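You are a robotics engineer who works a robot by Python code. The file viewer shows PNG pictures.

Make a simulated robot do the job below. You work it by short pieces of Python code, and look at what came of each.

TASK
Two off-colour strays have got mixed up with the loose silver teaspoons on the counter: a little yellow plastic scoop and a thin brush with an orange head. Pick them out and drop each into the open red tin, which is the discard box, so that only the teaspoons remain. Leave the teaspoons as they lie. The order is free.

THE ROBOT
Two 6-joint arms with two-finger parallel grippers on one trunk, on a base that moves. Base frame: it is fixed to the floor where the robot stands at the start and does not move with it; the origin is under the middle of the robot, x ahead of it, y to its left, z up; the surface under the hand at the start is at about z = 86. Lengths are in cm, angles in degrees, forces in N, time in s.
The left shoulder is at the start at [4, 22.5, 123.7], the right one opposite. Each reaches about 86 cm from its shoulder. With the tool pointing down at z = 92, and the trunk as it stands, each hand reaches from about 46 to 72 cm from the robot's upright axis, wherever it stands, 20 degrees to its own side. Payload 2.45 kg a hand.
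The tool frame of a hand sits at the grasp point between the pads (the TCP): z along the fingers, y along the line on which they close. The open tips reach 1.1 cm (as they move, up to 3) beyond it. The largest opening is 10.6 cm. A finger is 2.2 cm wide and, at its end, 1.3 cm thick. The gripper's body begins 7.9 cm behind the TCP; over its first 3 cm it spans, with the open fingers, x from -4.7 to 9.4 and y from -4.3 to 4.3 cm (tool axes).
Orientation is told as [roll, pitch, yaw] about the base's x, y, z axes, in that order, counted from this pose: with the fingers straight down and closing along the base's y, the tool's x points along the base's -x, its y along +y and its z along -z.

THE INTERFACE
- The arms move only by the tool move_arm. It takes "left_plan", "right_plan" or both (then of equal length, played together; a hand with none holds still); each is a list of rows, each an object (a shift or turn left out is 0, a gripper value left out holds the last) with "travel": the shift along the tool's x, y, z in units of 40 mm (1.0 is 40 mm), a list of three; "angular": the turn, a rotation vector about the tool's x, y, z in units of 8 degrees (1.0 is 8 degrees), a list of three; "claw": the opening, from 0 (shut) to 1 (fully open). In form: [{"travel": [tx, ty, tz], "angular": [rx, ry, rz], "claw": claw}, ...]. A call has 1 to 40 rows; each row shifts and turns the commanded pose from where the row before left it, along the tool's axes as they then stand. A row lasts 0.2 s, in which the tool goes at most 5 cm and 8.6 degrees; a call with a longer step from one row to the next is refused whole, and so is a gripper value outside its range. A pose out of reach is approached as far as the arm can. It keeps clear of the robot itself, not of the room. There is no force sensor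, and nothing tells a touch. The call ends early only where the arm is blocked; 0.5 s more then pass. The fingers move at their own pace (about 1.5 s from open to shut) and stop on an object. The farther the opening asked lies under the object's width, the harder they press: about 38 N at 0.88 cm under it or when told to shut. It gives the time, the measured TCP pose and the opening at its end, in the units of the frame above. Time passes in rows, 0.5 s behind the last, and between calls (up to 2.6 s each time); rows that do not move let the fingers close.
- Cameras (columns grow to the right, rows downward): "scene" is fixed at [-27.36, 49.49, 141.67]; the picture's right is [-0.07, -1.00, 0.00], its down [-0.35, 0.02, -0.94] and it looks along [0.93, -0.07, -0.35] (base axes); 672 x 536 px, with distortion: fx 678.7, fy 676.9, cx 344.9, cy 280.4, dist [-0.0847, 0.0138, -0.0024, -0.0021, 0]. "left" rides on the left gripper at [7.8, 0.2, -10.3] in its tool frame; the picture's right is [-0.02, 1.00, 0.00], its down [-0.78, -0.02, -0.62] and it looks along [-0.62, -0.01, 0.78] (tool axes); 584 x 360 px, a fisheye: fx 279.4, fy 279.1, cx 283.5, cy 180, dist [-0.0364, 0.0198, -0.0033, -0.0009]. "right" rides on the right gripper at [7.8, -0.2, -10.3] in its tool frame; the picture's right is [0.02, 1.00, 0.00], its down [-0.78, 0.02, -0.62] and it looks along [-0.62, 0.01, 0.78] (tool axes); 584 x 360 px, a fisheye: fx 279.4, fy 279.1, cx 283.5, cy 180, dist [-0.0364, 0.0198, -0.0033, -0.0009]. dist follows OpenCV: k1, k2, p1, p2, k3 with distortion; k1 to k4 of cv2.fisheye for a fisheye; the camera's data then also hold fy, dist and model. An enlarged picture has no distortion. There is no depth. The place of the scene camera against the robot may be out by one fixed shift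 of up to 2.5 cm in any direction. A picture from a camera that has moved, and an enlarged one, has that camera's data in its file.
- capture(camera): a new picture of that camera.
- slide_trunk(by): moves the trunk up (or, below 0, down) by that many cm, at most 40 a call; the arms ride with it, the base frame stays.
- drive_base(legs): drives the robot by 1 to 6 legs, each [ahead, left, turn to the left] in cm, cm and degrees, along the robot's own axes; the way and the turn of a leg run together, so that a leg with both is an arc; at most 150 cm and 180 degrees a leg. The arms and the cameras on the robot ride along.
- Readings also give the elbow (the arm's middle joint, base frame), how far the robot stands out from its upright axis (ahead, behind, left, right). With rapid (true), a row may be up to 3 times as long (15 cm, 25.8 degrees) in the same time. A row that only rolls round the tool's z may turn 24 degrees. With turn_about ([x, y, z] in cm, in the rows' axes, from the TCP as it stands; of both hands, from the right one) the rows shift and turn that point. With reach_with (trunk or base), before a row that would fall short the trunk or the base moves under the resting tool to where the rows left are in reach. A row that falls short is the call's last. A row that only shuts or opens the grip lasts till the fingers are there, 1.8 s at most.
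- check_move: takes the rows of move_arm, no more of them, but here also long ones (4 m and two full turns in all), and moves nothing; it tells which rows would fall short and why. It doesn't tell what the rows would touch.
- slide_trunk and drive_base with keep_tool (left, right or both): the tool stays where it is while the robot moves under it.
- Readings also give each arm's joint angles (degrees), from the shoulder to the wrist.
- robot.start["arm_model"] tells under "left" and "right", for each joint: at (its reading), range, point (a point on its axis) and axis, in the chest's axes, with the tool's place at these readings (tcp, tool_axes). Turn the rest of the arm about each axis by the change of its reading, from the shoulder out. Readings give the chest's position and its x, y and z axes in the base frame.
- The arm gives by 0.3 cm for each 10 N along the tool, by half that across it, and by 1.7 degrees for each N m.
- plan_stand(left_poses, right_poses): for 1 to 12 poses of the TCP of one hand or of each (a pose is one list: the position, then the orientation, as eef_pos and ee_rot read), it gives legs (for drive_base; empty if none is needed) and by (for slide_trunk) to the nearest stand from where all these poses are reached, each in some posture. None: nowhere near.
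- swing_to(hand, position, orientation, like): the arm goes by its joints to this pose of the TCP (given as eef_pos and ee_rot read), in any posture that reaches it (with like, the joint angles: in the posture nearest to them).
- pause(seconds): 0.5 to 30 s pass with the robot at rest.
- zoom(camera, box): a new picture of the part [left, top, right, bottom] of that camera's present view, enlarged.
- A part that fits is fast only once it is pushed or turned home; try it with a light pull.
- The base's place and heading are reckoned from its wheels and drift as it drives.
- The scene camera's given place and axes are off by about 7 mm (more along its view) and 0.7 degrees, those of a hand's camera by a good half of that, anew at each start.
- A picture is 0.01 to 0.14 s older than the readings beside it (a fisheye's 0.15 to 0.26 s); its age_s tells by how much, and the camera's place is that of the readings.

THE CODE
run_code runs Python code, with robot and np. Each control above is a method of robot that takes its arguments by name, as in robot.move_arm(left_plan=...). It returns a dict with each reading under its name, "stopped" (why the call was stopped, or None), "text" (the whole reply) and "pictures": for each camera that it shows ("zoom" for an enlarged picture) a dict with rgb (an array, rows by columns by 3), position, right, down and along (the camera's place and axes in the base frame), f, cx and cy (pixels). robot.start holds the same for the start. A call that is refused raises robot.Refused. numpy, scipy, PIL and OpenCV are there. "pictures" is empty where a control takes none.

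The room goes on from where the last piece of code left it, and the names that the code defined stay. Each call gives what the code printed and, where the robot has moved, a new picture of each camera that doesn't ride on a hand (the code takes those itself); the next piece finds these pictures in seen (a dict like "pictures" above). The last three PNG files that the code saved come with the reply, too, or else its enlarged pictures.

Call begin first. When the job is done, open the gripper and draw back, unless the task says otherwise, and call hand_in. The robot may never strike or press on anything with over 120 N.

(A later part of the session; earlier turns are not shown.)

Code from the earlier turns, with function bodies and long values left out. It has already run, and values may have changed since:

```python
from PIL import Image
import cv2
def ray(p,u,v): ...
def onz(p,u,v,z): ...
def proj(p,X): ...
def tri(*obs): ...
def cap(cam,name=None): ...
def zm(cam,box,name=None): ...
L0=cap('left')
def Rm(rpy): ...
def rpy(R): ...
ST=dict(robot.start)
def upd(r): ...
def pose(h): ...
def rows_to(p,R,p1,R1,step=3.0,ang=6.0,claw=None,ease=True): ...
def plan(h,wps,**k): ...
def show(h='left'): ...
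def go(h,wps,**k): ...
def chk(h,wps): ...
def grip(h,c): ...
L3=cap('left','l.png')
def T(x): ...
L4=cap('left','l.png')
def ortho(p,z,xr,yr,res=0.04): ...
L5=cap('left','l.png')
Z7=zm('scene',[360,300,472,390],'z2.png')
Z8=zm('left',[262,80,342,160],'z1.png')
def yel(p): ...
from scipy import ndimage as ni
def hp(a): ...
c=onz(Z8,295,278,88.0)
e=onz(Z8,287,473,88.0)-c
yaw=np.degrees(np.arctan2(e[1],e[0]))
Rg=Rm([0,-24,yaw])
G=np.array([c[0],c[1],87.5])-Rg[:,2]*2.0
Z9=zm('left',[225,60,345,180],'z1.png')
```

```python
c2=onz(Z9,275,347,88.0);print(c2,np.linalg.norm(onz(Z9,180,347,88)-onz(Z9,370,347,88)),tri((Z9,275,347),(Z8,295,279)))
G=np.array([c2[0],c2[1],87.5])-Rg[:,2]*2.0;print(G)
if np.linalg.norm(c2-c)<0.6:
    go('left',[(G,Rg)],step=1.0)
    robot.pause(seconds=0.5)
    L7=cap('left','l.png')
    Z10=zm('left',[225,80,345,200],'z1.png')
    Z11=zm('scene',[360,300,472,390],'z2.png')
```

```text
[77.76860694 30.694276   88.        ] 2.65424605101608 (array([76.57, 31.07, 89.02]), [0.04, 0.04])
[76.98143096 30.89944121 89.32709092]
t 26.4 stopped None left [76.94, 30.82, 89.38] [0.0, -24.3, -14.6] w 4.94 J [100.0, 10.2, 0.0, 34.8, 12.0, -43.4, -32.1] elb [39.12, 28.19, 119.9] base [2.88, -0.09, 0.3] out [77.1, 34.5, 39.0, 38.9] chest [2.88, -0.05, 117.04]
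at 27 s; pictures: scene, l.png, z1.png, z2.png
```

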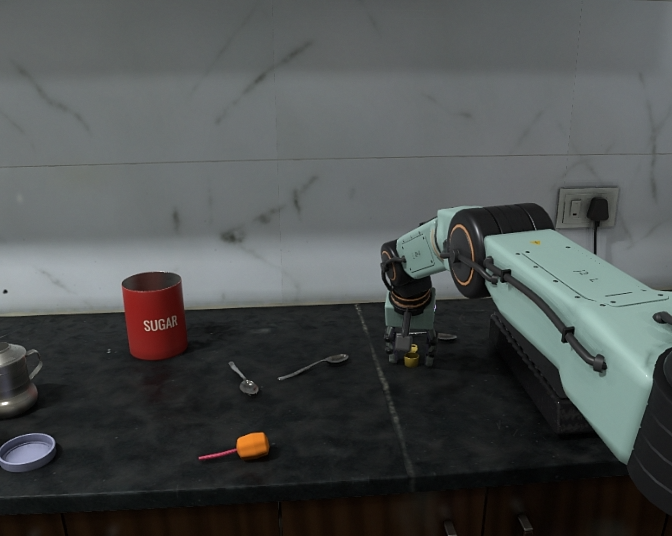

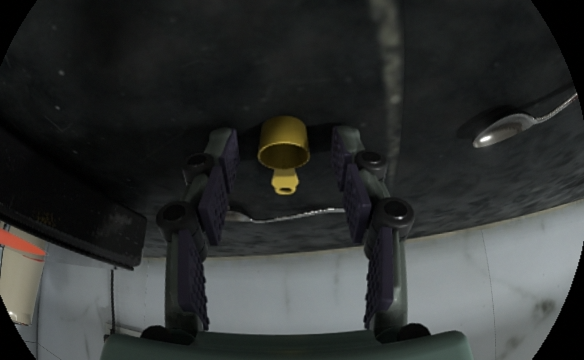

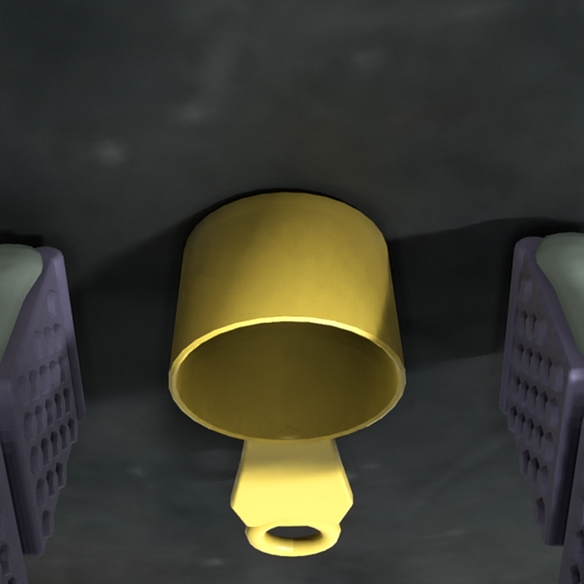

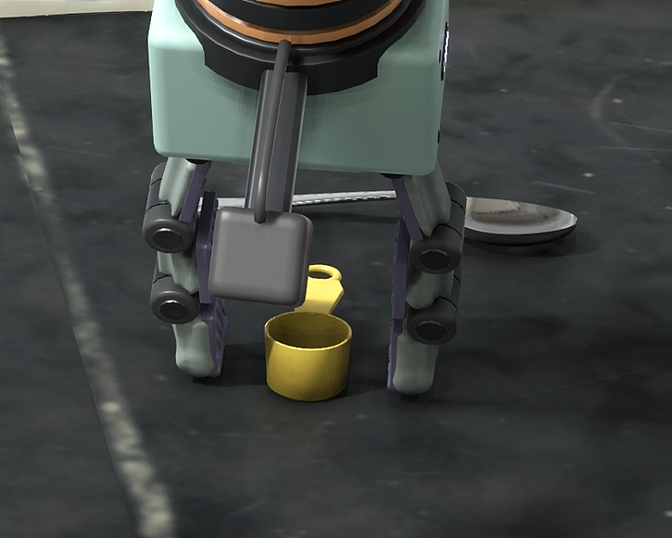

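```python
upd(robot.move_arm(left_plan=[{'claw':0.32},{'claw':0.26},{'claw':0.18},{},{}]));show()
p,R=pose('left')
go('left',[(p+[-1.5,0.4,5],None)],step=1.5)
robot.pause(seconds=0.5)
L8=cap('left','l.png')
Z11=zm('scene',[360,280,472,390],'z2.png')
```

```text
t 28.4 stopped None left [76.95, 30.82, 89.36] [0.0, -24.3, -14.6] w 2.44 J [100.0, 10.2, 0.0, 34.8, 12.0, -43.4, -32.1] elb [38.9, 27.97, 119.65] base [2.88, -0.09, 0.3] out [76.9, 34.5, 39.0, 38.9] chest [2.9, -0.05, 117.04]
t 29.9 stopped None left [75.43, 31.35, 94.35] [0.0, -24.3, -14.6] w 2.44 J [110.9, 11.3, 0.0, 47.4, 9.6, -41.5, -31.9] elb [37.46, 28.66, 125.46] base [2.88, -0.09, 0.3] out [75.3, 34.5, 39.0, 38.9] chest [2.87, -0.06, 117.04]
at 30 s; pictures: scene, l.png, z2.png
```

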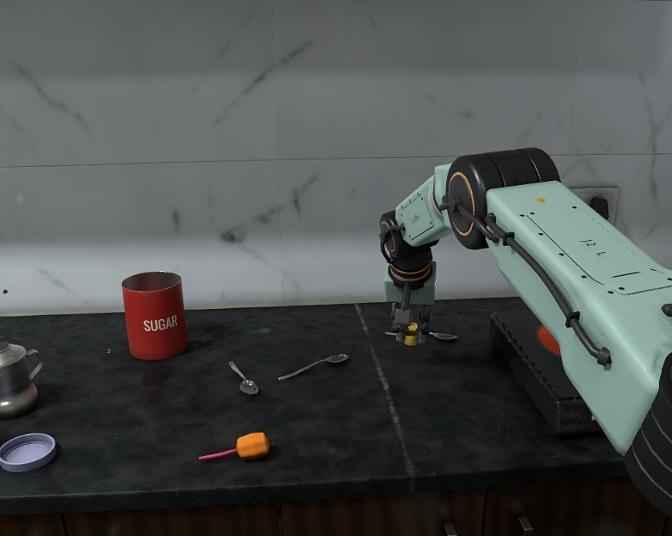

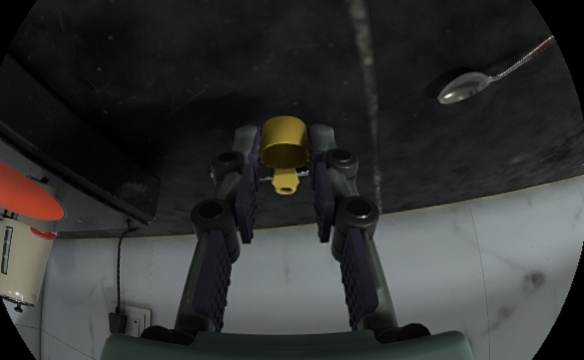

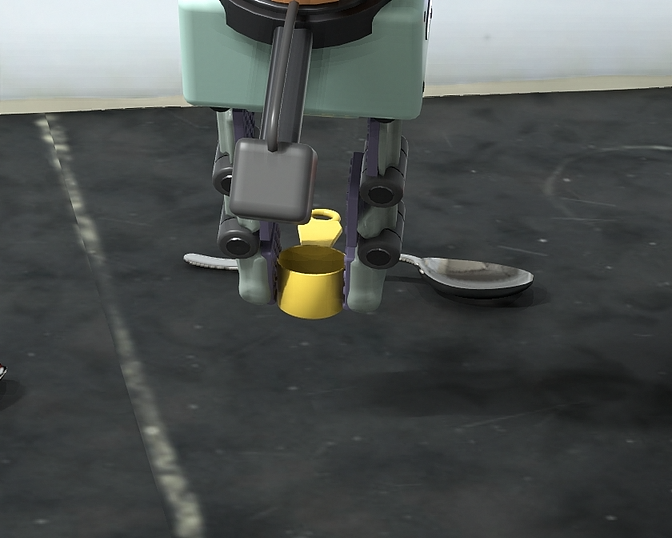

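```python
go('left',[([70,29,104],[0,-25,0])],step=2.5)
upd(robot.slide_trunk(by=7));show()
r=upd(robot.drive_base(legs=[[0,45,0]]));show();print(r['stopped'])
robot.pause(seconds=0.5)
L9=cap('left','l.png')
```

```text
t 32.2 stopped None left [70.0, 28.94, 103.8] [0.1, -25.0, 0.0] w 2.44 J [133.6, 8.3, 0.0, 74.2, -4.9, -34.3, -3.8] elb [32.48, 26.98, 137.08] base [2.88, -0.08, 0.3] out [69.4, 34.4, 39.0, 38.9] chest [2.94, -0.01, 117.04]
t 33.6 stopped None left [70.04, 28.87, 110.91] [0.1, -25.0, 0.0] w 2.44 J [133.7, 8.3, 0.0, 74.0, -4.8, -34.7, -3.9] elb [32.36, 27.27, 143.89] base [2.88, -0.09, 0.3] out [69.4, 34.4, 39.0, 38.9] chest [2.93, 0.06, 123.81]
t 40.8 stopped None left [70.38, 73.54, 110.84] [0.0, -25.0, -0.1] w 2.44 J [133.8, 8.3, 0.0, 73.9, -4.8, -34.8, -3.9] elb [32.45, 72.03, 143.89] base [3.33, 44.57, -0.2] out [69.4, 34.1, 39.0, 38.9] chest [3.15, 44.83, 123.72]
None
at 41 s; pictures: scene, l.png
```

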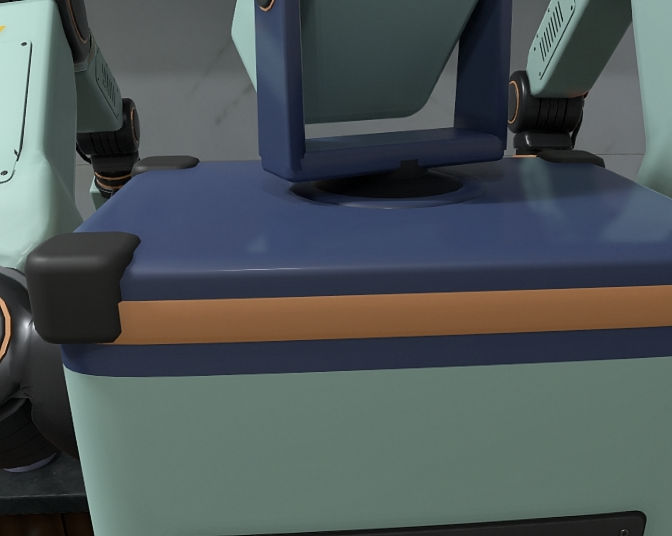

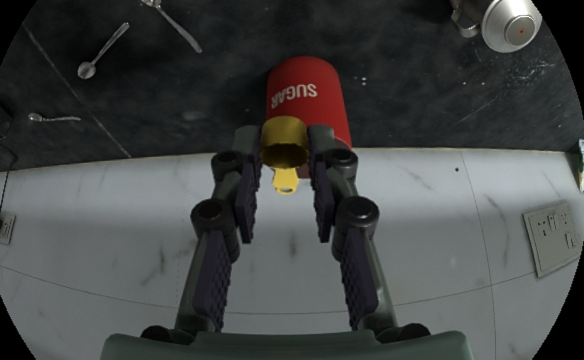

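```python
wr=[([58,30,114],[0,-22,55])]
k=chk('right',wr)
if 'every row' in k['text']: go('right',wr)
wl=[([72,62,114],[0,-22,-5])]
k=chk('left',wl)
if 'every row' in k['text']: go('left',wl,step=2.5)
robot.pause(seconds=0.5)
L10=cap('left','l.png');R2=cap('right','r.png')
print(proj(L10,[86,75.5,100]),proj(R2,[86,75.5,100]))
```

```text
every row is in reach
t 44.3 stopped None right [57.97, 30.24, 114.03] [0.3, -22.1, 54.9] w 10.61 J [149.5, -2.3, 0.0, 95.6, 29.0, -44.4, -73.0] elb [26.14, 23.46, 150.42] base [3.33, 44.58, -0.2] out [69.4, 34.1, 39.0, 38.9] chest [3.12, 44.67, 123.72]
every row is in reach
t 46.0 stopped None left [72.06, 62.11, 114.01] [-0.2, -22.1, -4.8] w 2.44 J [131.1, -4.9, 0.0, 62.3, 4.9, -46.8, -3.1] elb [33.49, 64.53, 143.02] base [3.33, 44.58, -0.2] out [71.2, 34.1, 39.0, 38.9] chest [3.27, 44.74, 123.74]
[[405.53189944 126.58266392]] [[291.46312844 236.58740845]]
at 47 s; pictures: scene, l.png, r.png
```

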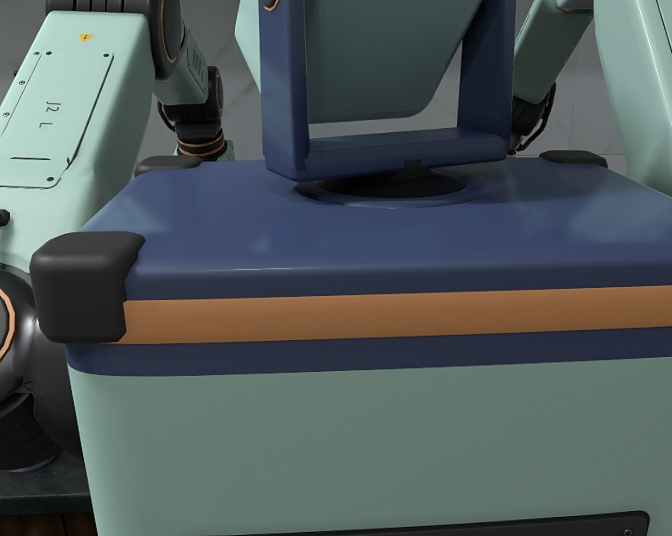

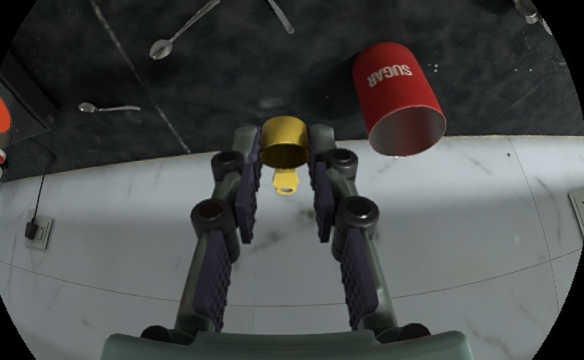

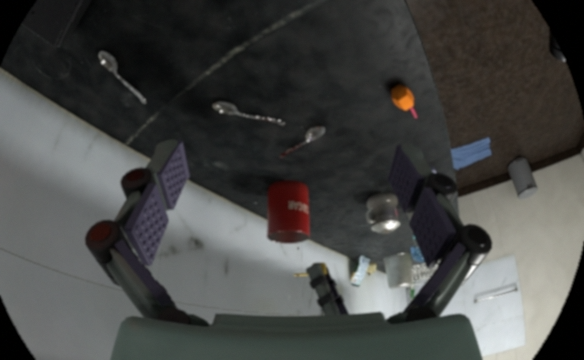

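```python
Za=zm('left',[335,35,465,165],'z1.png')
Zb=zm('right',[250,172,330,252],'z2.png')
```

```text
at 47 s; pictures: z1.png, z2.png
```

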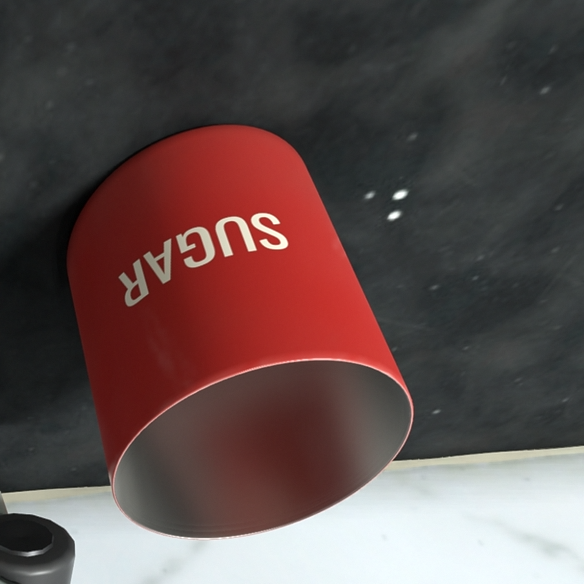

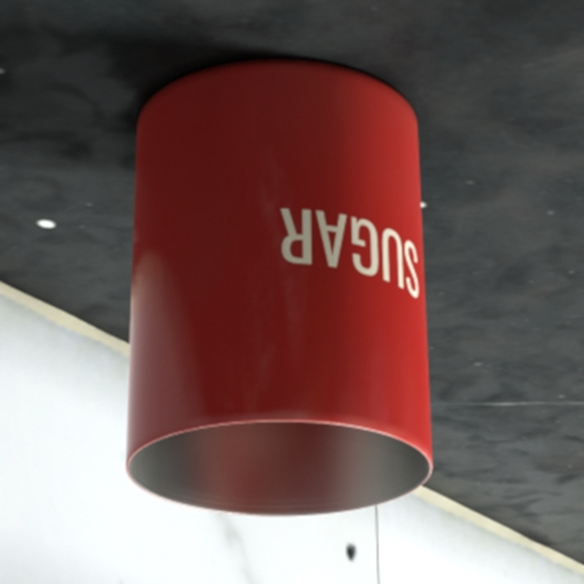

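```python
from scipy.optimize import least_squares
pa=[(111,490),(140,432),(200,388),(315,359),(380,371),(413,413),(390,461),(320,511),(200,539),(140,526)]
pb=[(127,467),(180,433),(280,421),(380,434),(432,468),(380,503),(280,515),(180,502)]
def res(x,sets):
    return [np.linalg.norm(onz(P,u,v,x[2])[:2]-x[:2])-x[3] for P,pts in sets for u,v in pts]
s=least_squares(res,[86,75,100,5],args=([(Za,pa),(Zb,pb)],));print(s.x.round(2),np.abs(s.fun).max())
for z in (98.5,99,99.5,100):
    for P,pts in ((Za,pa),(Zb,pb)):
        q=least_squares(lambda x:res([x[0],x[1],z,x[2]],[(P,pts)]),[86,75,5]);print(z,q.x.round(2))
bs=[(68,250),(100,183),(160,140),(225,124),(280,137)]
q=least_squares(lambda x:res([x[0],x[1],86.3,x[2]],[(Za,bs)]),[86,75,5]);print('base',q.x.round(2))
TIN=s.x
Rd=Rm([0,-42,3])
cup=np.array([TIN[0]-1.0,TIN[1],TIN[2]+2.0]);D=cup-Rd[:,2]*2.0;print(D)
chk('left',[(D+[-2,0,6],Rd),(D,Rd)])
```

```text
[87.74 76.52 99.76  5.24] 0.34308139266868753
98.5 [89.52 77.29  5.59]
98.5 [89.7  79.92  5.52]
99 [88.88 76.98  5.47]
99 [88.84 78.59  5.4 ]
99.5 [88.24 76.66  5.34]
99.5 [87.98 77.26  5.27]
100 [87.59 76.35  5.22]
100 [87.12 75.92  5.15]
base [87.91 76.51  5.25]
[ 85.40754513  76.45467999 103.24146694]
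every row is in reach
at 47 s; pictures: scene
```

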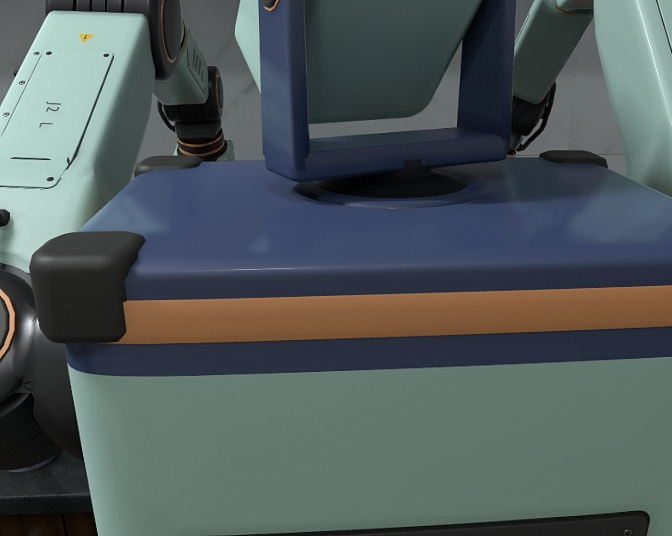

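```python
Rd=Rm([0,-44,3]);cup=np.array([TIN[0]-1.0,TIN[1],TIN[2]+1.2]);D=cup-Rd[:,2]*2.0;print(D)
wl=[([79,75,111],Rd),(D+[0,0,4],Rd)]
k=chk('left',wl+[(D,Rd)])
if 'every row' in k['text']: go('left',wl,step=2)
robot.pause(seconds=0.5)
L11=cap('left','l.png')
Zb=zm('right',[230,180,350,300],'z2.png')
th=np.linspace(0,2*np.pi,40)
def rim(P,name):
    im=np.ascontiguousarray(P['rgb']).copy()
    for u,v in proj(P,np.stack([TIN[0]+TIN[3]*np.cos(th),TIN[1]+TIN[3]*np.sin(th),np.full(40,TIN[2])],1)): cv2.circle(im,(int(round(u)),int(round(v))),1,(0,255,0),-1)
    Image.fromarray(im).save(name)
rim(L11,'l.png')
```

```text
[ 85.35655957  76.45200795 102.39385689]
every row is in reach
t 50.0 stopped None left [85.35, 76.26, 106.48] [0.1, -43.8, 2.6] w 2.44 J [101.3, 7.9, 0.0, 25.6, 4.2, -32.1, -8.3] elb [39.25, 71.44, 127.09] base [3.33, 44.58, -0.2] out [85.1, 34.1, 39.0, 38.9] chest [3.09, 44.62, 123.65]
at 50 s; pictures: scene, z2.png, l.png
```

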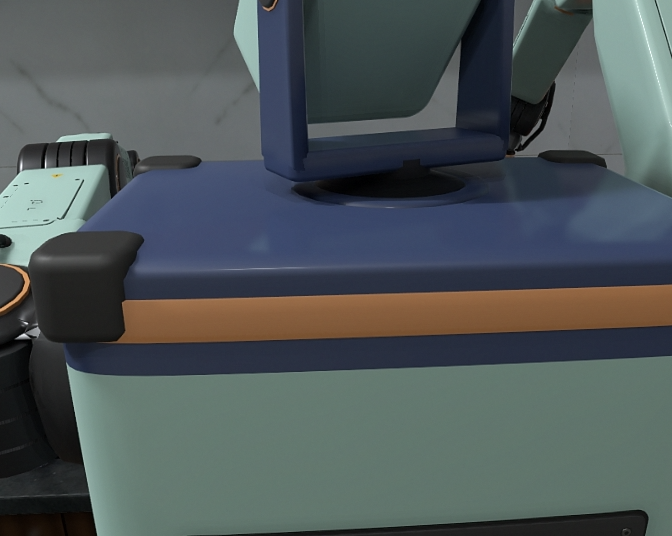

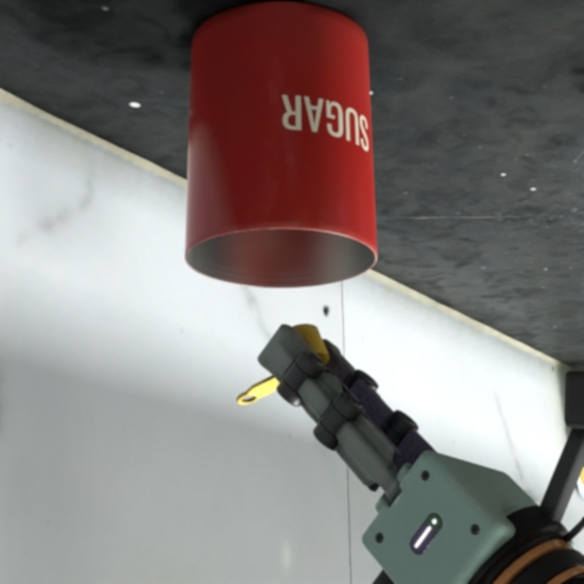

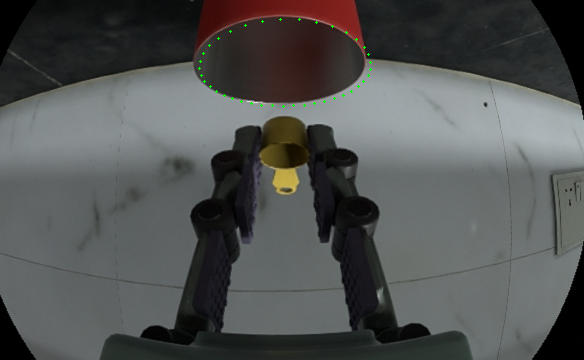

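```python
go('left',[(D+[0,-0.3,0],Rd)],step=1.2)
robot.pause(seconds=0.5)
Zb=zm('right',[230,180,350,300],'z1.png')
upd(robot.move_arm(left_plan=[{'claw':0.38},{},{},{}]));show()
robot.pause(seconds=1)
L12=cap('left','l.png')
Zc=zm('right',[230,180,350,300],'z2.png')
```

```text
t 52.3 stopped None left [85.43, 76.19, 102.35] [-0.1, -44.1, 3.1] w 2.44 J [96.1, 7.7, 0.0, 22.8, 4.9, -29.4, -7.9] elb [39.49, 71.29, 124.2] base [3.33, 44.58, -0.2] out [85.2, 34.1, 39.0, 38.9] chest [3.1, 44.61, 123.65]
t 53.9 stopped None left [85.44, 76.23, 102.3] [-0.1, -44.1, 3.2] w 4.03 J [96.0, 7.7, 0.0, 22.7, 4.9, -29.4, -8.0] elb [39.58, 71.3, 124.16] base [3.33, 44.58, -0.2] out [85.2, 34.1, 39.0, 38.9] chest [3.11, 44.61, 123.65]
at 55 s; pictures: scene, z1.png, l.png, z2.png
```

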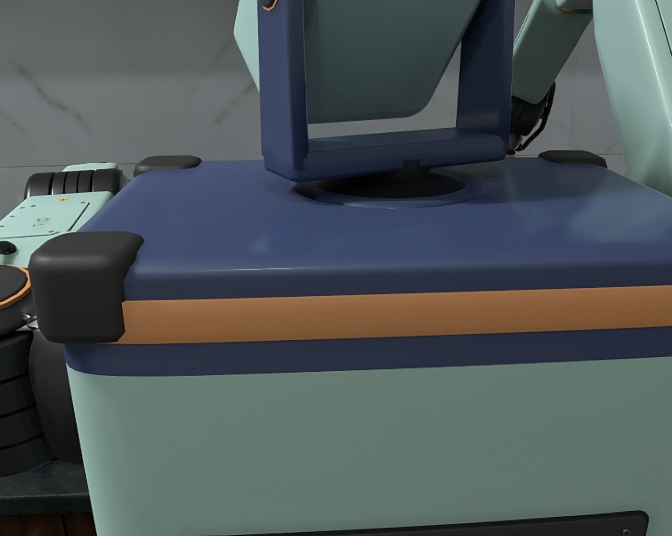

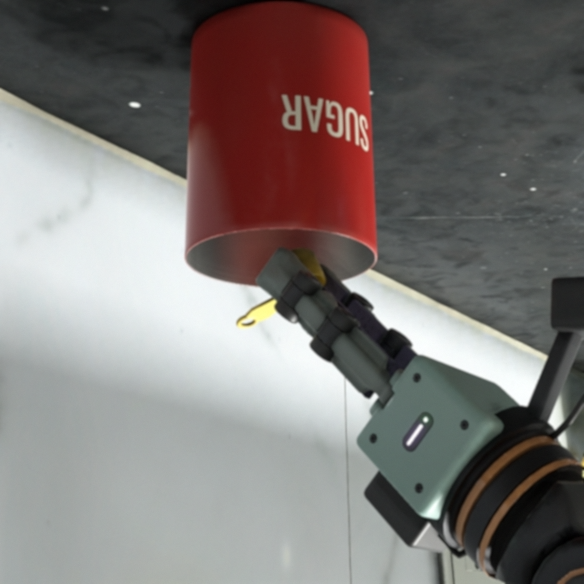

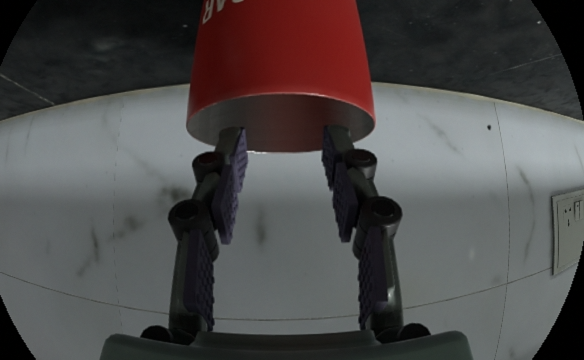

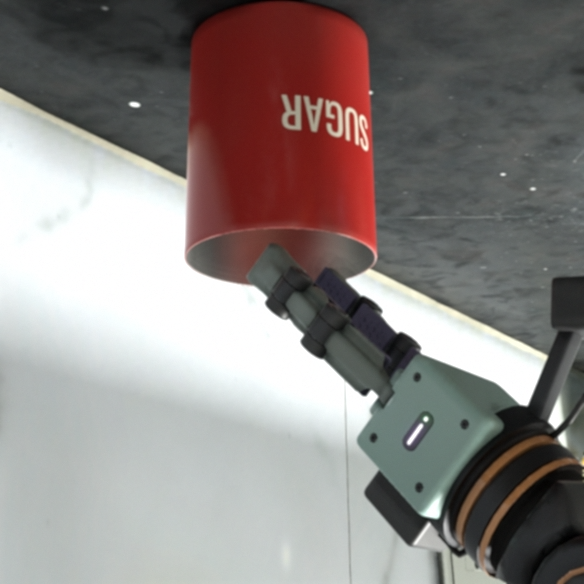

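```python
go('left',[(D+[-2,-0.3,7],Rd),([72,72,112],[0,-20,0])],step=2.5)
grip('left',0.7)
go('right',[([54,20,110],[0,-10,80])])
wl=[([53,60,106],[0,0,99])]
k=chk('left',wl+[([52.5,57.5,89.5],None)])
if 'every row' in k['text']: go('left',wl)
robot.pause(seconds=0.5)
L13=cap('left','l.png');R3=cap('right','r.png')
```

```text
t 57.6 stopped None left [72.03, 72.13, 111.98] [0.0, -20.2, 0.2] w 4.03 J [128.9, 5.6, 0.0, 61.4, -2.7, -47.3, -3.2] elb [34.48, 70.43, 141.8] base [3.33, 44.58, -0.2] out [70.8, 34.1, 39.0, 38.9] chest [3.16, 44.79, 123.87]
t 58.7 stopped None left [71.81, 72.11, 112.06] [0.0, -20.2, 0.2] w 7.43 J [128.9, 5.7, 0.0, 61.3, -2.7, -47.5, -3.2] elb [34.48, 70.43, 141.8] base [3.33, 44.58, -0.2] out [70.6, 34.1, 39.0, 38.9] chest [3.21, 44.63, 123.64]
t 60.6 stopped None right [53.98, 20.0, 109.95] [0.2, -9.9, 80.0] w 10.61 J [146.8, 10.3, 0.0, 95.9, 1.7, -49.9, -86.9] elb [27.02, 16.23, 148.89] base [3.33, 44.58, -0.2] out [70.6, 34.1, 39.0, 38.9] chest [3.19, 44.68, 123.64]
every row is in reach
t 64.8 stopped None left [53.08, 59.85, 106.03] [0.3, -0.2, 98.9] w 7.43 J [143.6, -13.4, 0.0, 97.5, 14.7, -46.6, 96.7] elb [28.34, 59.76, 147.5] base [3.33, 44.58, -0.2] out [58.3, 34.1, 39.0, 38.9] chest [3.23, 44.64, 123.64]
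at 65 s; pictures: scene, l.png, r.png
```

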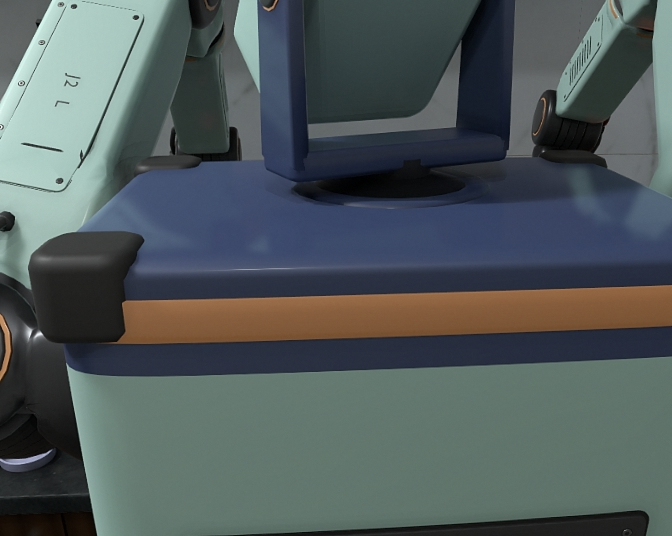

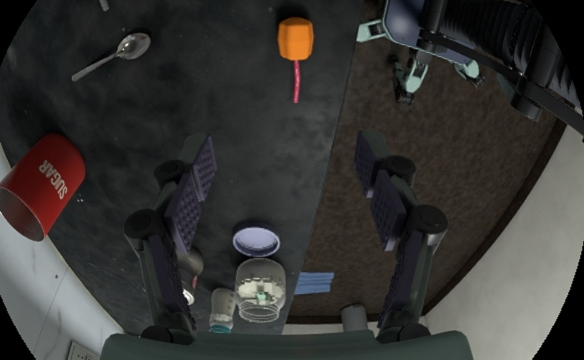

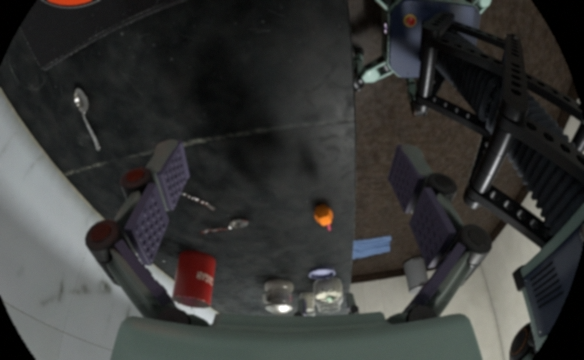

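```python
Zd=zm('left',[245,8,345,108],'z1.png')
go('left',[([53.2,54.5,98],[0,0,97])],step=2)
robot.pause(seconds=0.5)
L14=cap('left','l.png')
Ze=zm('left',[235,45,365,175],'z2.png')
```

```text
t 66.0 stopped None left [53.2, 59.12, 105.03] [0.3, -0.3, 98.8] w 7.43 J [142.2, -14.7, 0.0, 97.3, 16.1, -45.6, 96.5] elb [28.69, 59.06, 146.87] base [3.33, 44.58, -0.2] out [58.3, 34.0, 39.0, 38.9] chest [3.25, 44.6, 123.64]
at 67 s; pictures: scene, z1.png, l.png, z2.png
```

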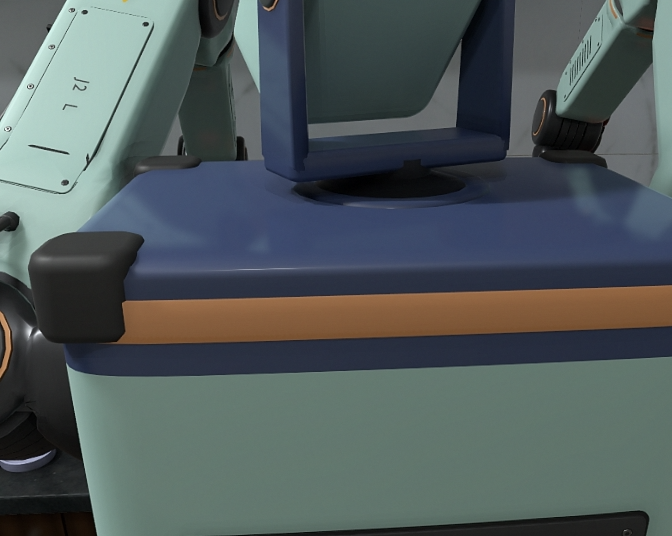

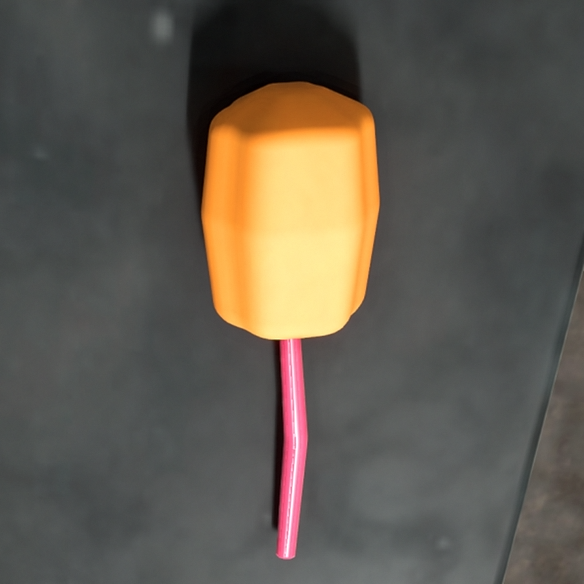

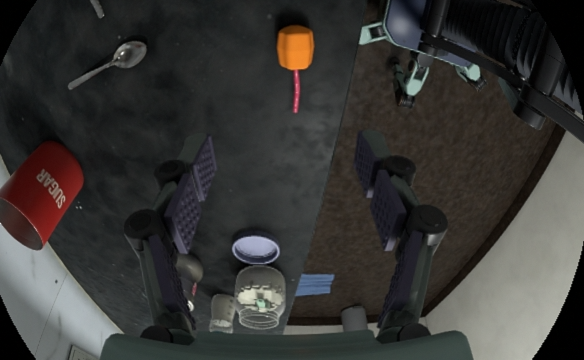

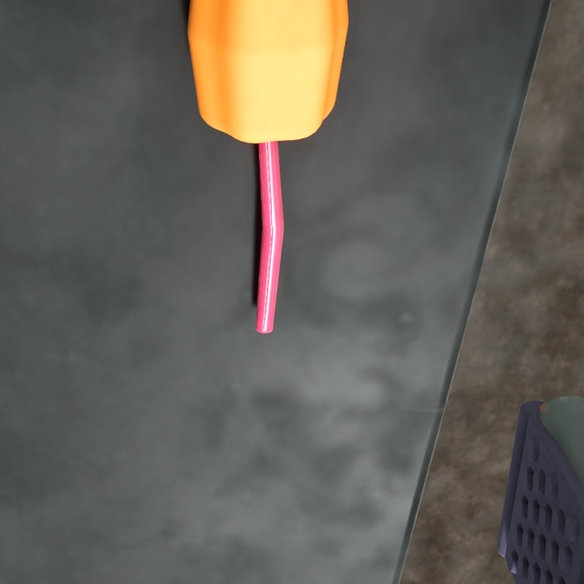

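```python
chk('left',[([53.2,54.5,98],[0,0,97])])
chk('left',[([52.8,57.3,98],[0,0,97]),([52.8,57.3,89.5],[0,0,97])])
print(onz(Zd,290,212,87.7),onz(Zd,201,215,87.7),onz(Zd,379,210,87.7),onz(Zd,286,557,87),onz(Zd,290,340,87.7))
```

```text
left hand would fall short: row 1 (row 1: the arm would meet the robot's body; short by 8.4 cm and 2.0 degrees; the last pose is in reach with the trunk moved by 15.0 cm; with reach_with the robot looks for a place from which the rows are in reach)
left hand would fall short: row 1, 2 (row 1: the arm would meet the robot's body; short by 7.2 cm and 2.0 degrees; another posture of the arm reaches the last pose; with reach_with the robot looks for a place from which the rows are in reach)
[52.0862957  56.64294208 87.7       ] [53.86603971 56.9327503  87.7       ] [50.30632038 56.37119624 87.7       ] [50.92454774 64.12625353 87.        ] [51.69283241 59.03657258 87.7       ]
at 67 s; pictures: scene
```

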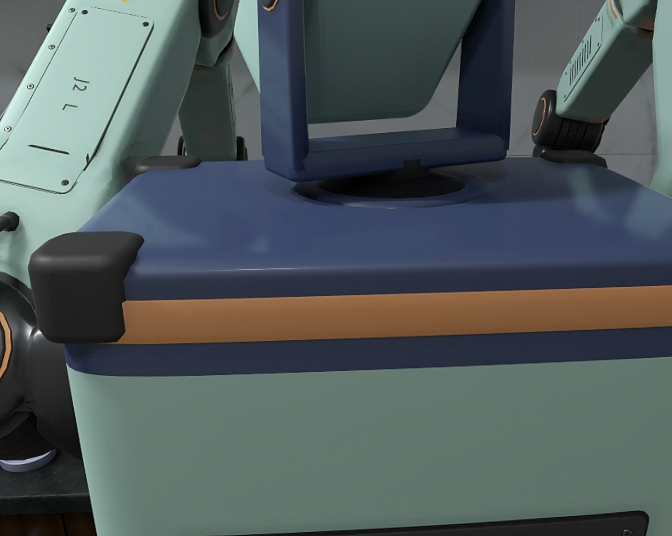

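```python
r=upd(robot.drive_base(legs=[[0,-10,0]]));show()
wl=[([52.3,55,98],[0,0,99])]
k=chk('left',wl+[([52.1,56.6,89.3],None)])
if 'every row' in k['text']: go('left',wl,step=2)
robot.pause(seconds=0.5)
L14=cap('left','l.png')
Ze=zm('left',[220,35,350,165],'z2.png')
```

```text
t 69.4 stopped None left [53.0, 49.26, 104.97] [0.3, -0.1, 98.8] w 7.43 J [142.3, -14.8, 0.0, 97.4, 16.3, -45.5, 96.4] elb [28.79, 48.88, 146.81] base [3.14, 34.39, -0.0] out [58.3, 34.0, 38.8, 38.9] chest [3.22, 34.87, 123.75]
every row is in reach
t 71.3 stopped None left [52.32, 54.86, 97.89] [0.0, 0.0, 98.6] w 7.43 J [134.4, -4.3, 0.0, 101.0, 5.6, -33.4, 97.3] elb [32.71, 54.69, 144.25] base [3.14, 34.35, -0.0] out [58.2, 33.9, 38.8, 38.9] chest [3.12, 34.57, 123.61]
at 72 s; pictures: scene, l.png, z2.png
```

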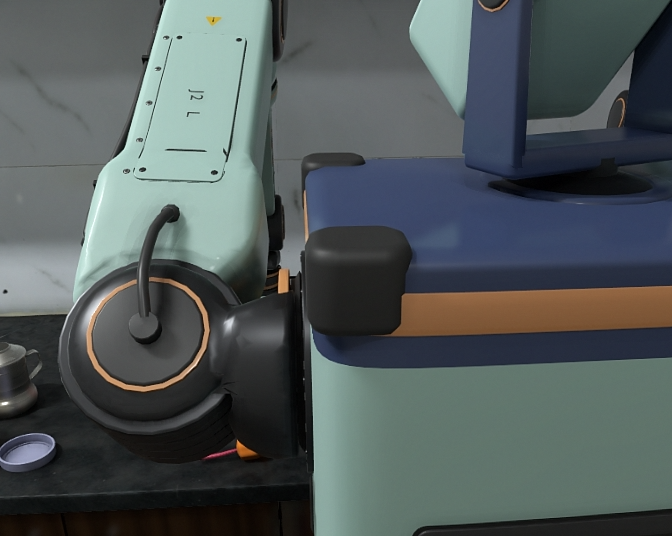

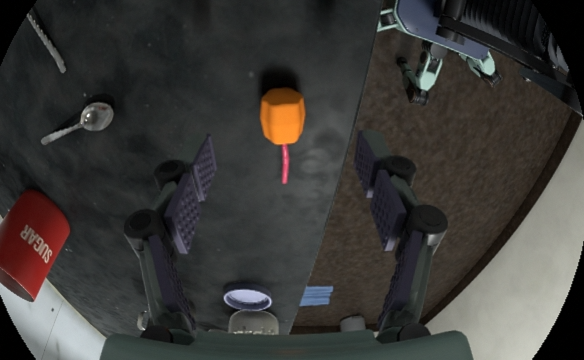

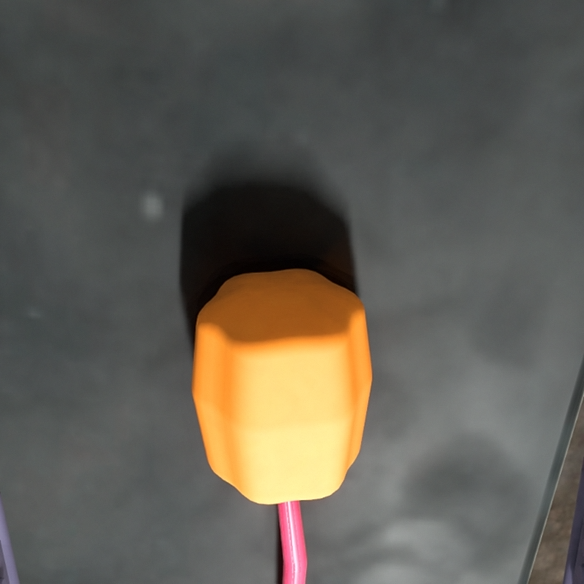

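```python
a=onz(Ze,192,390,87.9);b=onz(Ze,372,380,87.9);H=(a+b)/2;print(a,b,H,np.linalg.norm(a-b),onz(L14,284.5,182,87))
print(tri((Ze,192,390),(Zd,201,215)),tri((Ze,372,380),(Zd,379,210)))
Rb=Rm([0,0,99])
go('left',[([H[0],H[1],93.5],Rb)],step=1.5)
robot.pause(seconds=0.5)
Zf=zm('left',[220,55,350,185],'z1.png')
print(proj(Zf,[a,b]))
```

```text
[53.86595845 56.85650515 87.9       ] [50.30040208 56.16756389 87.9       ] [52.08318027 56.51203452 87.9       ] 3.631505519458379 [50.93303052 63.98419394 87.        ]
(array([53.87, 56.92, 87.76]), [0.0, 0.0]) (array([50.24, 56.43, 87.32]), [0.02, 0.02])
t 73.3 stopped None left [52.04, 56.43, 93.63] [0.0, 0.1, 99.2] w 7.43 J [128.5, -1.1, 0.0, 100.2, 1.7, -28.2, 98.7] elb [34.49, 56.54, 141.4] base [3.13, 34.35, -0.0] out [58.3, 33.9, 38.8, 38.9] chest [3.15, 34.59, 123.61]
[[157.849426   319.29344981]
 [395.29397807 308.65314059]]
at 74 s; pictures: scene, z1.png
```

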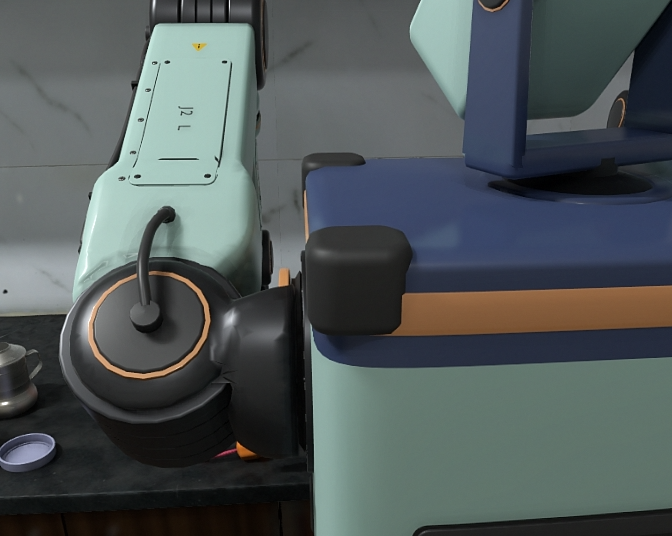

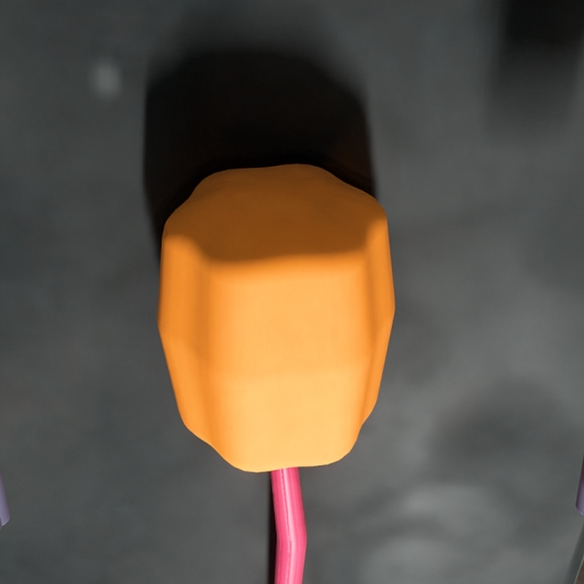

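```python
go('left',[([H[0],H[1]+0.15,89.35],Rb)],step=1.2)
L15=cap('left','l0.png')
upd(robot.move_arm(left_plan=[{'claw':0.55},{'claw':0.45},{'claw':0.38},{'claw':0.32},{'claw':0.26},{},{}]));show()
L15=cap('left','l.png')
```

```text
t 75.2 stopped None left [52.15, 56.84, 89.26] [0.0, 0.1, 99.2] w 7.43 J [122.2, -0.4, 0.0, 97.7, 0.8, -24.4, 99.0] elb [36.15, 56.93, 138.44] base [3.13, 34.35, -0.0] out [58.3, 34.0, 38.8, 38.9] chest [3.15, 34.58, 123.61]
t 78.0 stopped None left [52.15, 56.82, 89.26] [-0.2, -0.4, 99.2] w 3.31 J [122.1, -0.8, 0.0, 97.8, 0.0, -24.3, 100.0] elb [36.13, 56.76, 138.58] base [3.14, 34.35, -0.0] out [58.2, 34.0, 38.8, 38.9] chest [3.14, 34.57, 123.61]
at 78 s; pictures: scene, l0.png, l.png
```

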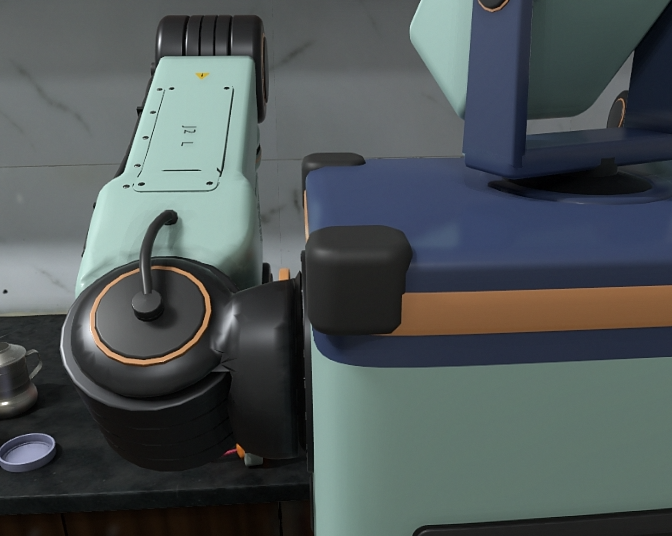

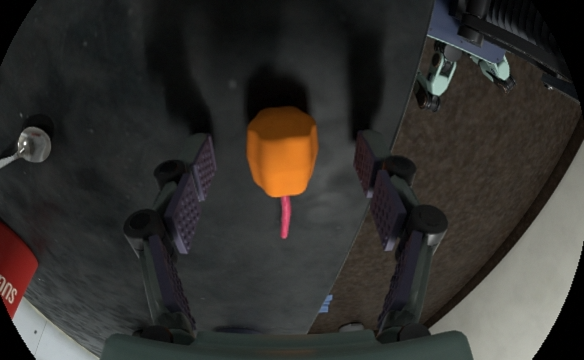

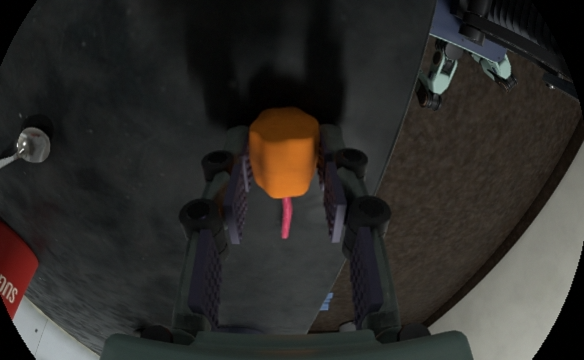

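```python
p,R=pose('left')
go('left',[(p+[0,0,6],None)],step=1.5)
L16=cap('left','l0.png')
if ST['left_grip_width']>3.0:
    wl=[([56,59,104],None),([66,62,111],[0,-25,0])]
    k=chk('left',wl)
    if 'every row' in k['text']:
        go('left',wl,step=2.5,ang=5)
        r=upd(robot.drive_base(legs=[[0,10,0]]));show()
        go('right',[([58,30,114],[0,-22,55])])
robot.pause(seconds=0.5)
L17=cap('left','l.png');R4=cap('right','r.png')
```

```text
t 79.5 stopped None left [52.03, 56.69, 95.27] [-0.2, -0.4, 99.2] w 3.31 J [130.8, -0.8, 0.0, 101.0, 0.2, -29.8, 99.8] elb [33.95, 56.23, 142.58] base [3.14, 34.35, -0.0] out [58.2, 34.0, 38.8, 38.9] chest [3.11, 34.56, 123.61]
every row is in reach
t 85.5 stopped None left [66.09, 61.96, 111.05] [-0.3, -24.9, 0.4] w 3.31 J [141.0, 8.0, 0.0, 87.1, -6.9, -28.9, -0.8] elb [29.94, 61.4, 146.96] base [3.14, 34.35, -0.0] out [65.2, 34.0, 38.8, 38.9] chest [3.14, 34.54, 123.61]
t 88.3 stopped None left [66.28, 72.0, 110.85] [-0.3, -24.7, -0.3] w 3.31 J [141.0, 8.2, 0.0, 87.1, -6.7, -29.0, -1.5] elb [29.78, 72.1, 146.54] base [3.31, 44.56, -0.3] out [65.3, 32.8, 38.9, 38.9] chest [3.27, 44.57, 123.73]
t 90.2 stopped None right [57.88, 30.16, 114.04] [0.0, -22.0, 54.9] w 10.61 J [150.0, -2.6, 0.0, 96.2, 29.2, -44.0, -73.1] elb [26.14, 23.47, 150.29] base [3.31, 44.6, -0.3] out [65.2, 32.8, 38.9, 38.9] chest [3.2, 44.7, 123.67]
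at 91 s; pictures: scene, l0.png, l.png, r.png
```

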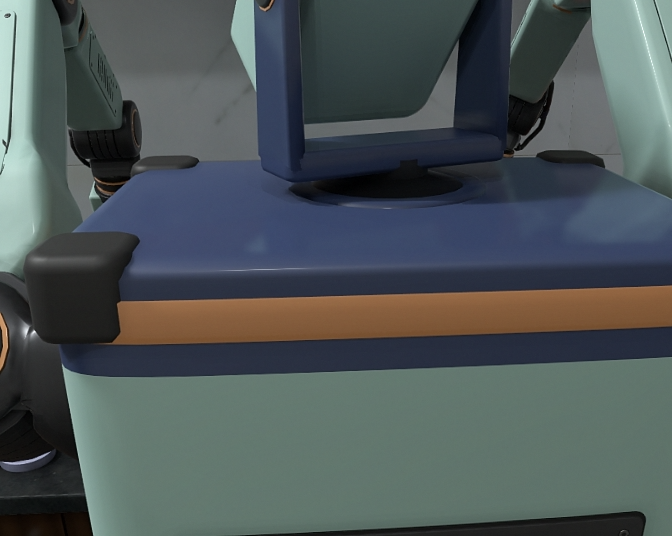

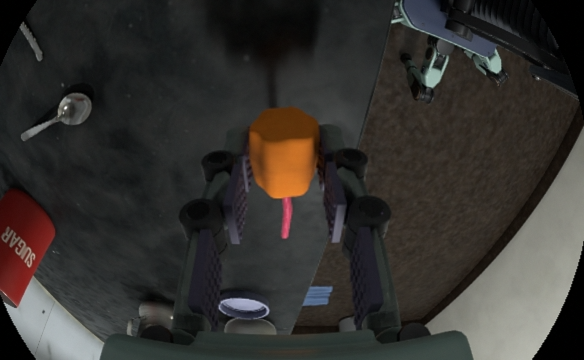

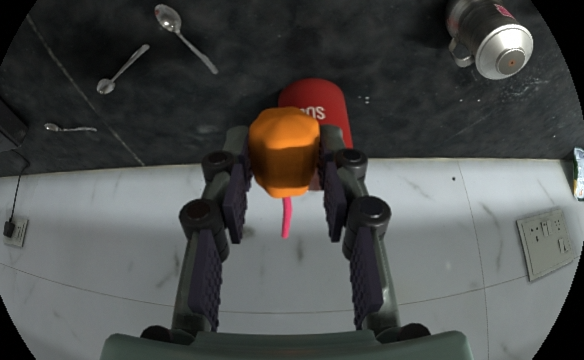

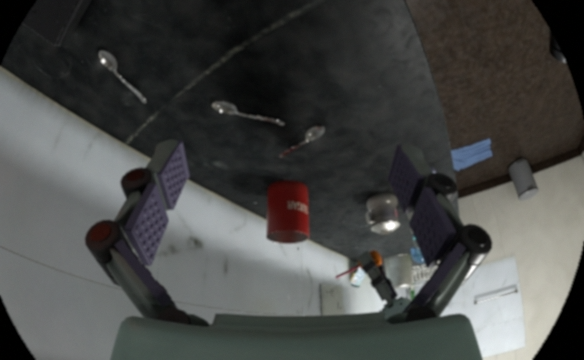

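```python
Rd=Rm([0,-65,3]);hc=np.array([TIN[0]-0.8,TIN[1]-0.3,TIN[2]+2.2]);D=hc-Rd[:,2]*1.5;print(D)
wl=[([78,75,111],Rd),(D+[0,0,4.5],Rd)]
k=chk('left',wl+[(D,Rd)])
if 'every row' in k['text']: go('left',wl,step=2,ang=5)
robot.pause(seconds=0.5)
L18=cap('left');rim(L18,'l.png')
Zb=zm('right',[225,180,355,310],'z2.png')
```

```text
[ 85.58637372  76.15357045 102.58910468]
left hand would fall short: row 2, 3, 4 (row 2: the arm can't take that pose from this posture; short by 5.6 cm and 18.0 degrees; another posture of the arm reaches the last pose; with reach_with the robot looks for a place from which the rows are in reach)
at 91 s; pictures: scene, l.png, z2.png
```

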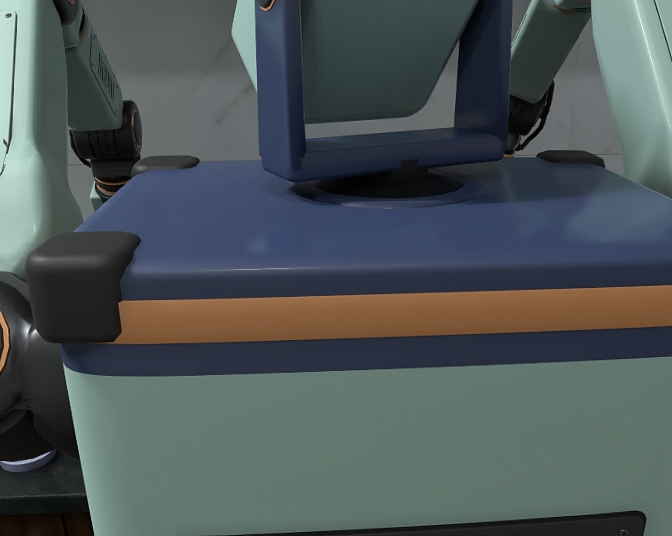

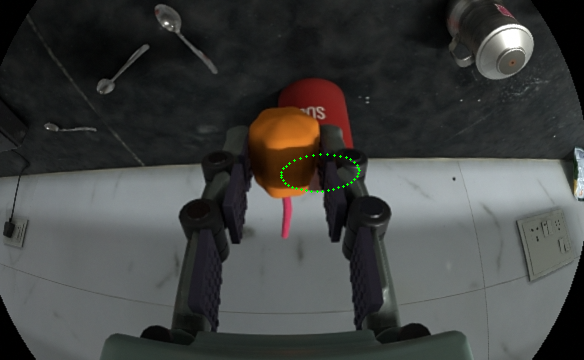

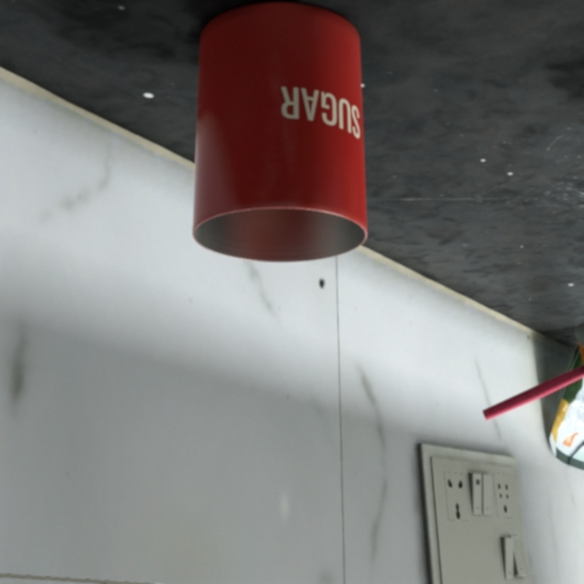

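```python
upd(robot.slide_trunk(by=-10,keep_tool='both'));show();show('right')
for th_ in (62,58,54):
    Rd=Rm([0,-th_,8]);hc=np.array([TIN[0]-1.0,TIN[1]-0.4,TIN[2]+2.2]);D=hc-Rd[:,2]*1.5
    print(th_);chk('left',[([77,75,111],[0,-40,6]),(D+[0,0,4.5],Rd),(D,Rd)])
```

```text
t 93.4 stopped None left [66.24, 72.12, 110.96] [-0.3, -24.8, -0.3] w 3.31 J [148.4, 7.4, 0.0, 80.2, -5.5, -43.2, -2.3] elb [26.89, 71.11, 139.77] base [3.31, 44.6, -0.3] out [65.2, 32.8, 38.9, 38.9] chest [3.19, 44.73, 113.75]
t 93.4 stopped None right [57.79, 30.07, 114.1] [0.0, -22.0, 55.0] w 10.61 J [156.8, -2.2, 0.0, 87.5, 23.4, -58.1, -64.6] elb [22.58, 23.23, 142.71] base [3.31, 44.6, -0.3] out [65.2, 32.8, 38.9, 38.9] chest [3.19, 44.73, 113.75]
62
every row is in reach
58
every row is in reach
54
every row is in reach
at 93 s; pictures: scene
```

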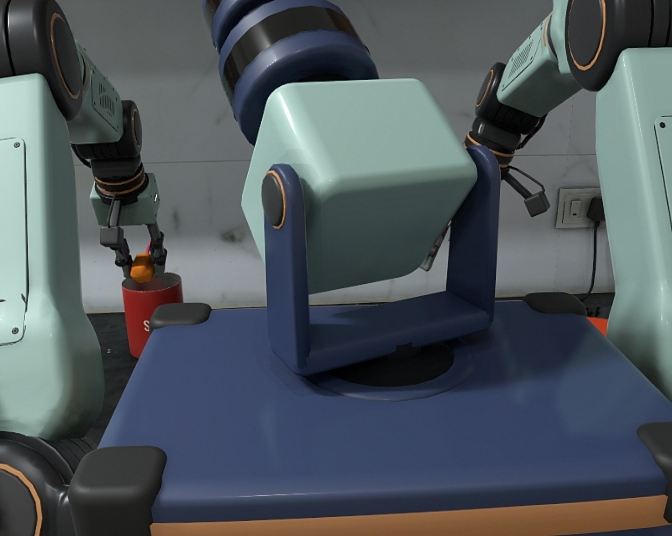

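```python
Rd=Rm([0,-58,8]);hc=np.array([TIN[0]-1.0,TIN[1]-0.4,TIN[2]+2.2]);D=hc-Rd[:,2]*1.5;print(D)
go('left',[([77,75,111],[0,-40,6]),(D+[0,0,4.5],Rd)],step=2,ang=5)
robot.pause(seconds=0.5)
L18=cap('left');rim(L18,'l.png')
Zb=zm('right',[225,180,355,310],'z2.png')
Zs=zm('scene',[70,180,220,370],'z1.png')
```

```text
[ 85.48427988  75.94768095 102.75005618]
t 96.5 stopped None left [85.36, 75.89, 107.36] [0.3, -58.1, 7.6] w 3.31 J [119.8, 6.7, 0.0, 50.5, -18.5, -11.5, 16.4] elb [36.69, 70.77, 127.28] base [3.31, 44.6, -0.3] out [85.6, 32.8, 38.9, 38.9] chest [3.15, 44.72, 113.76]
at 97 s; pictures: scene, l.png, z2.png, z1.png
```

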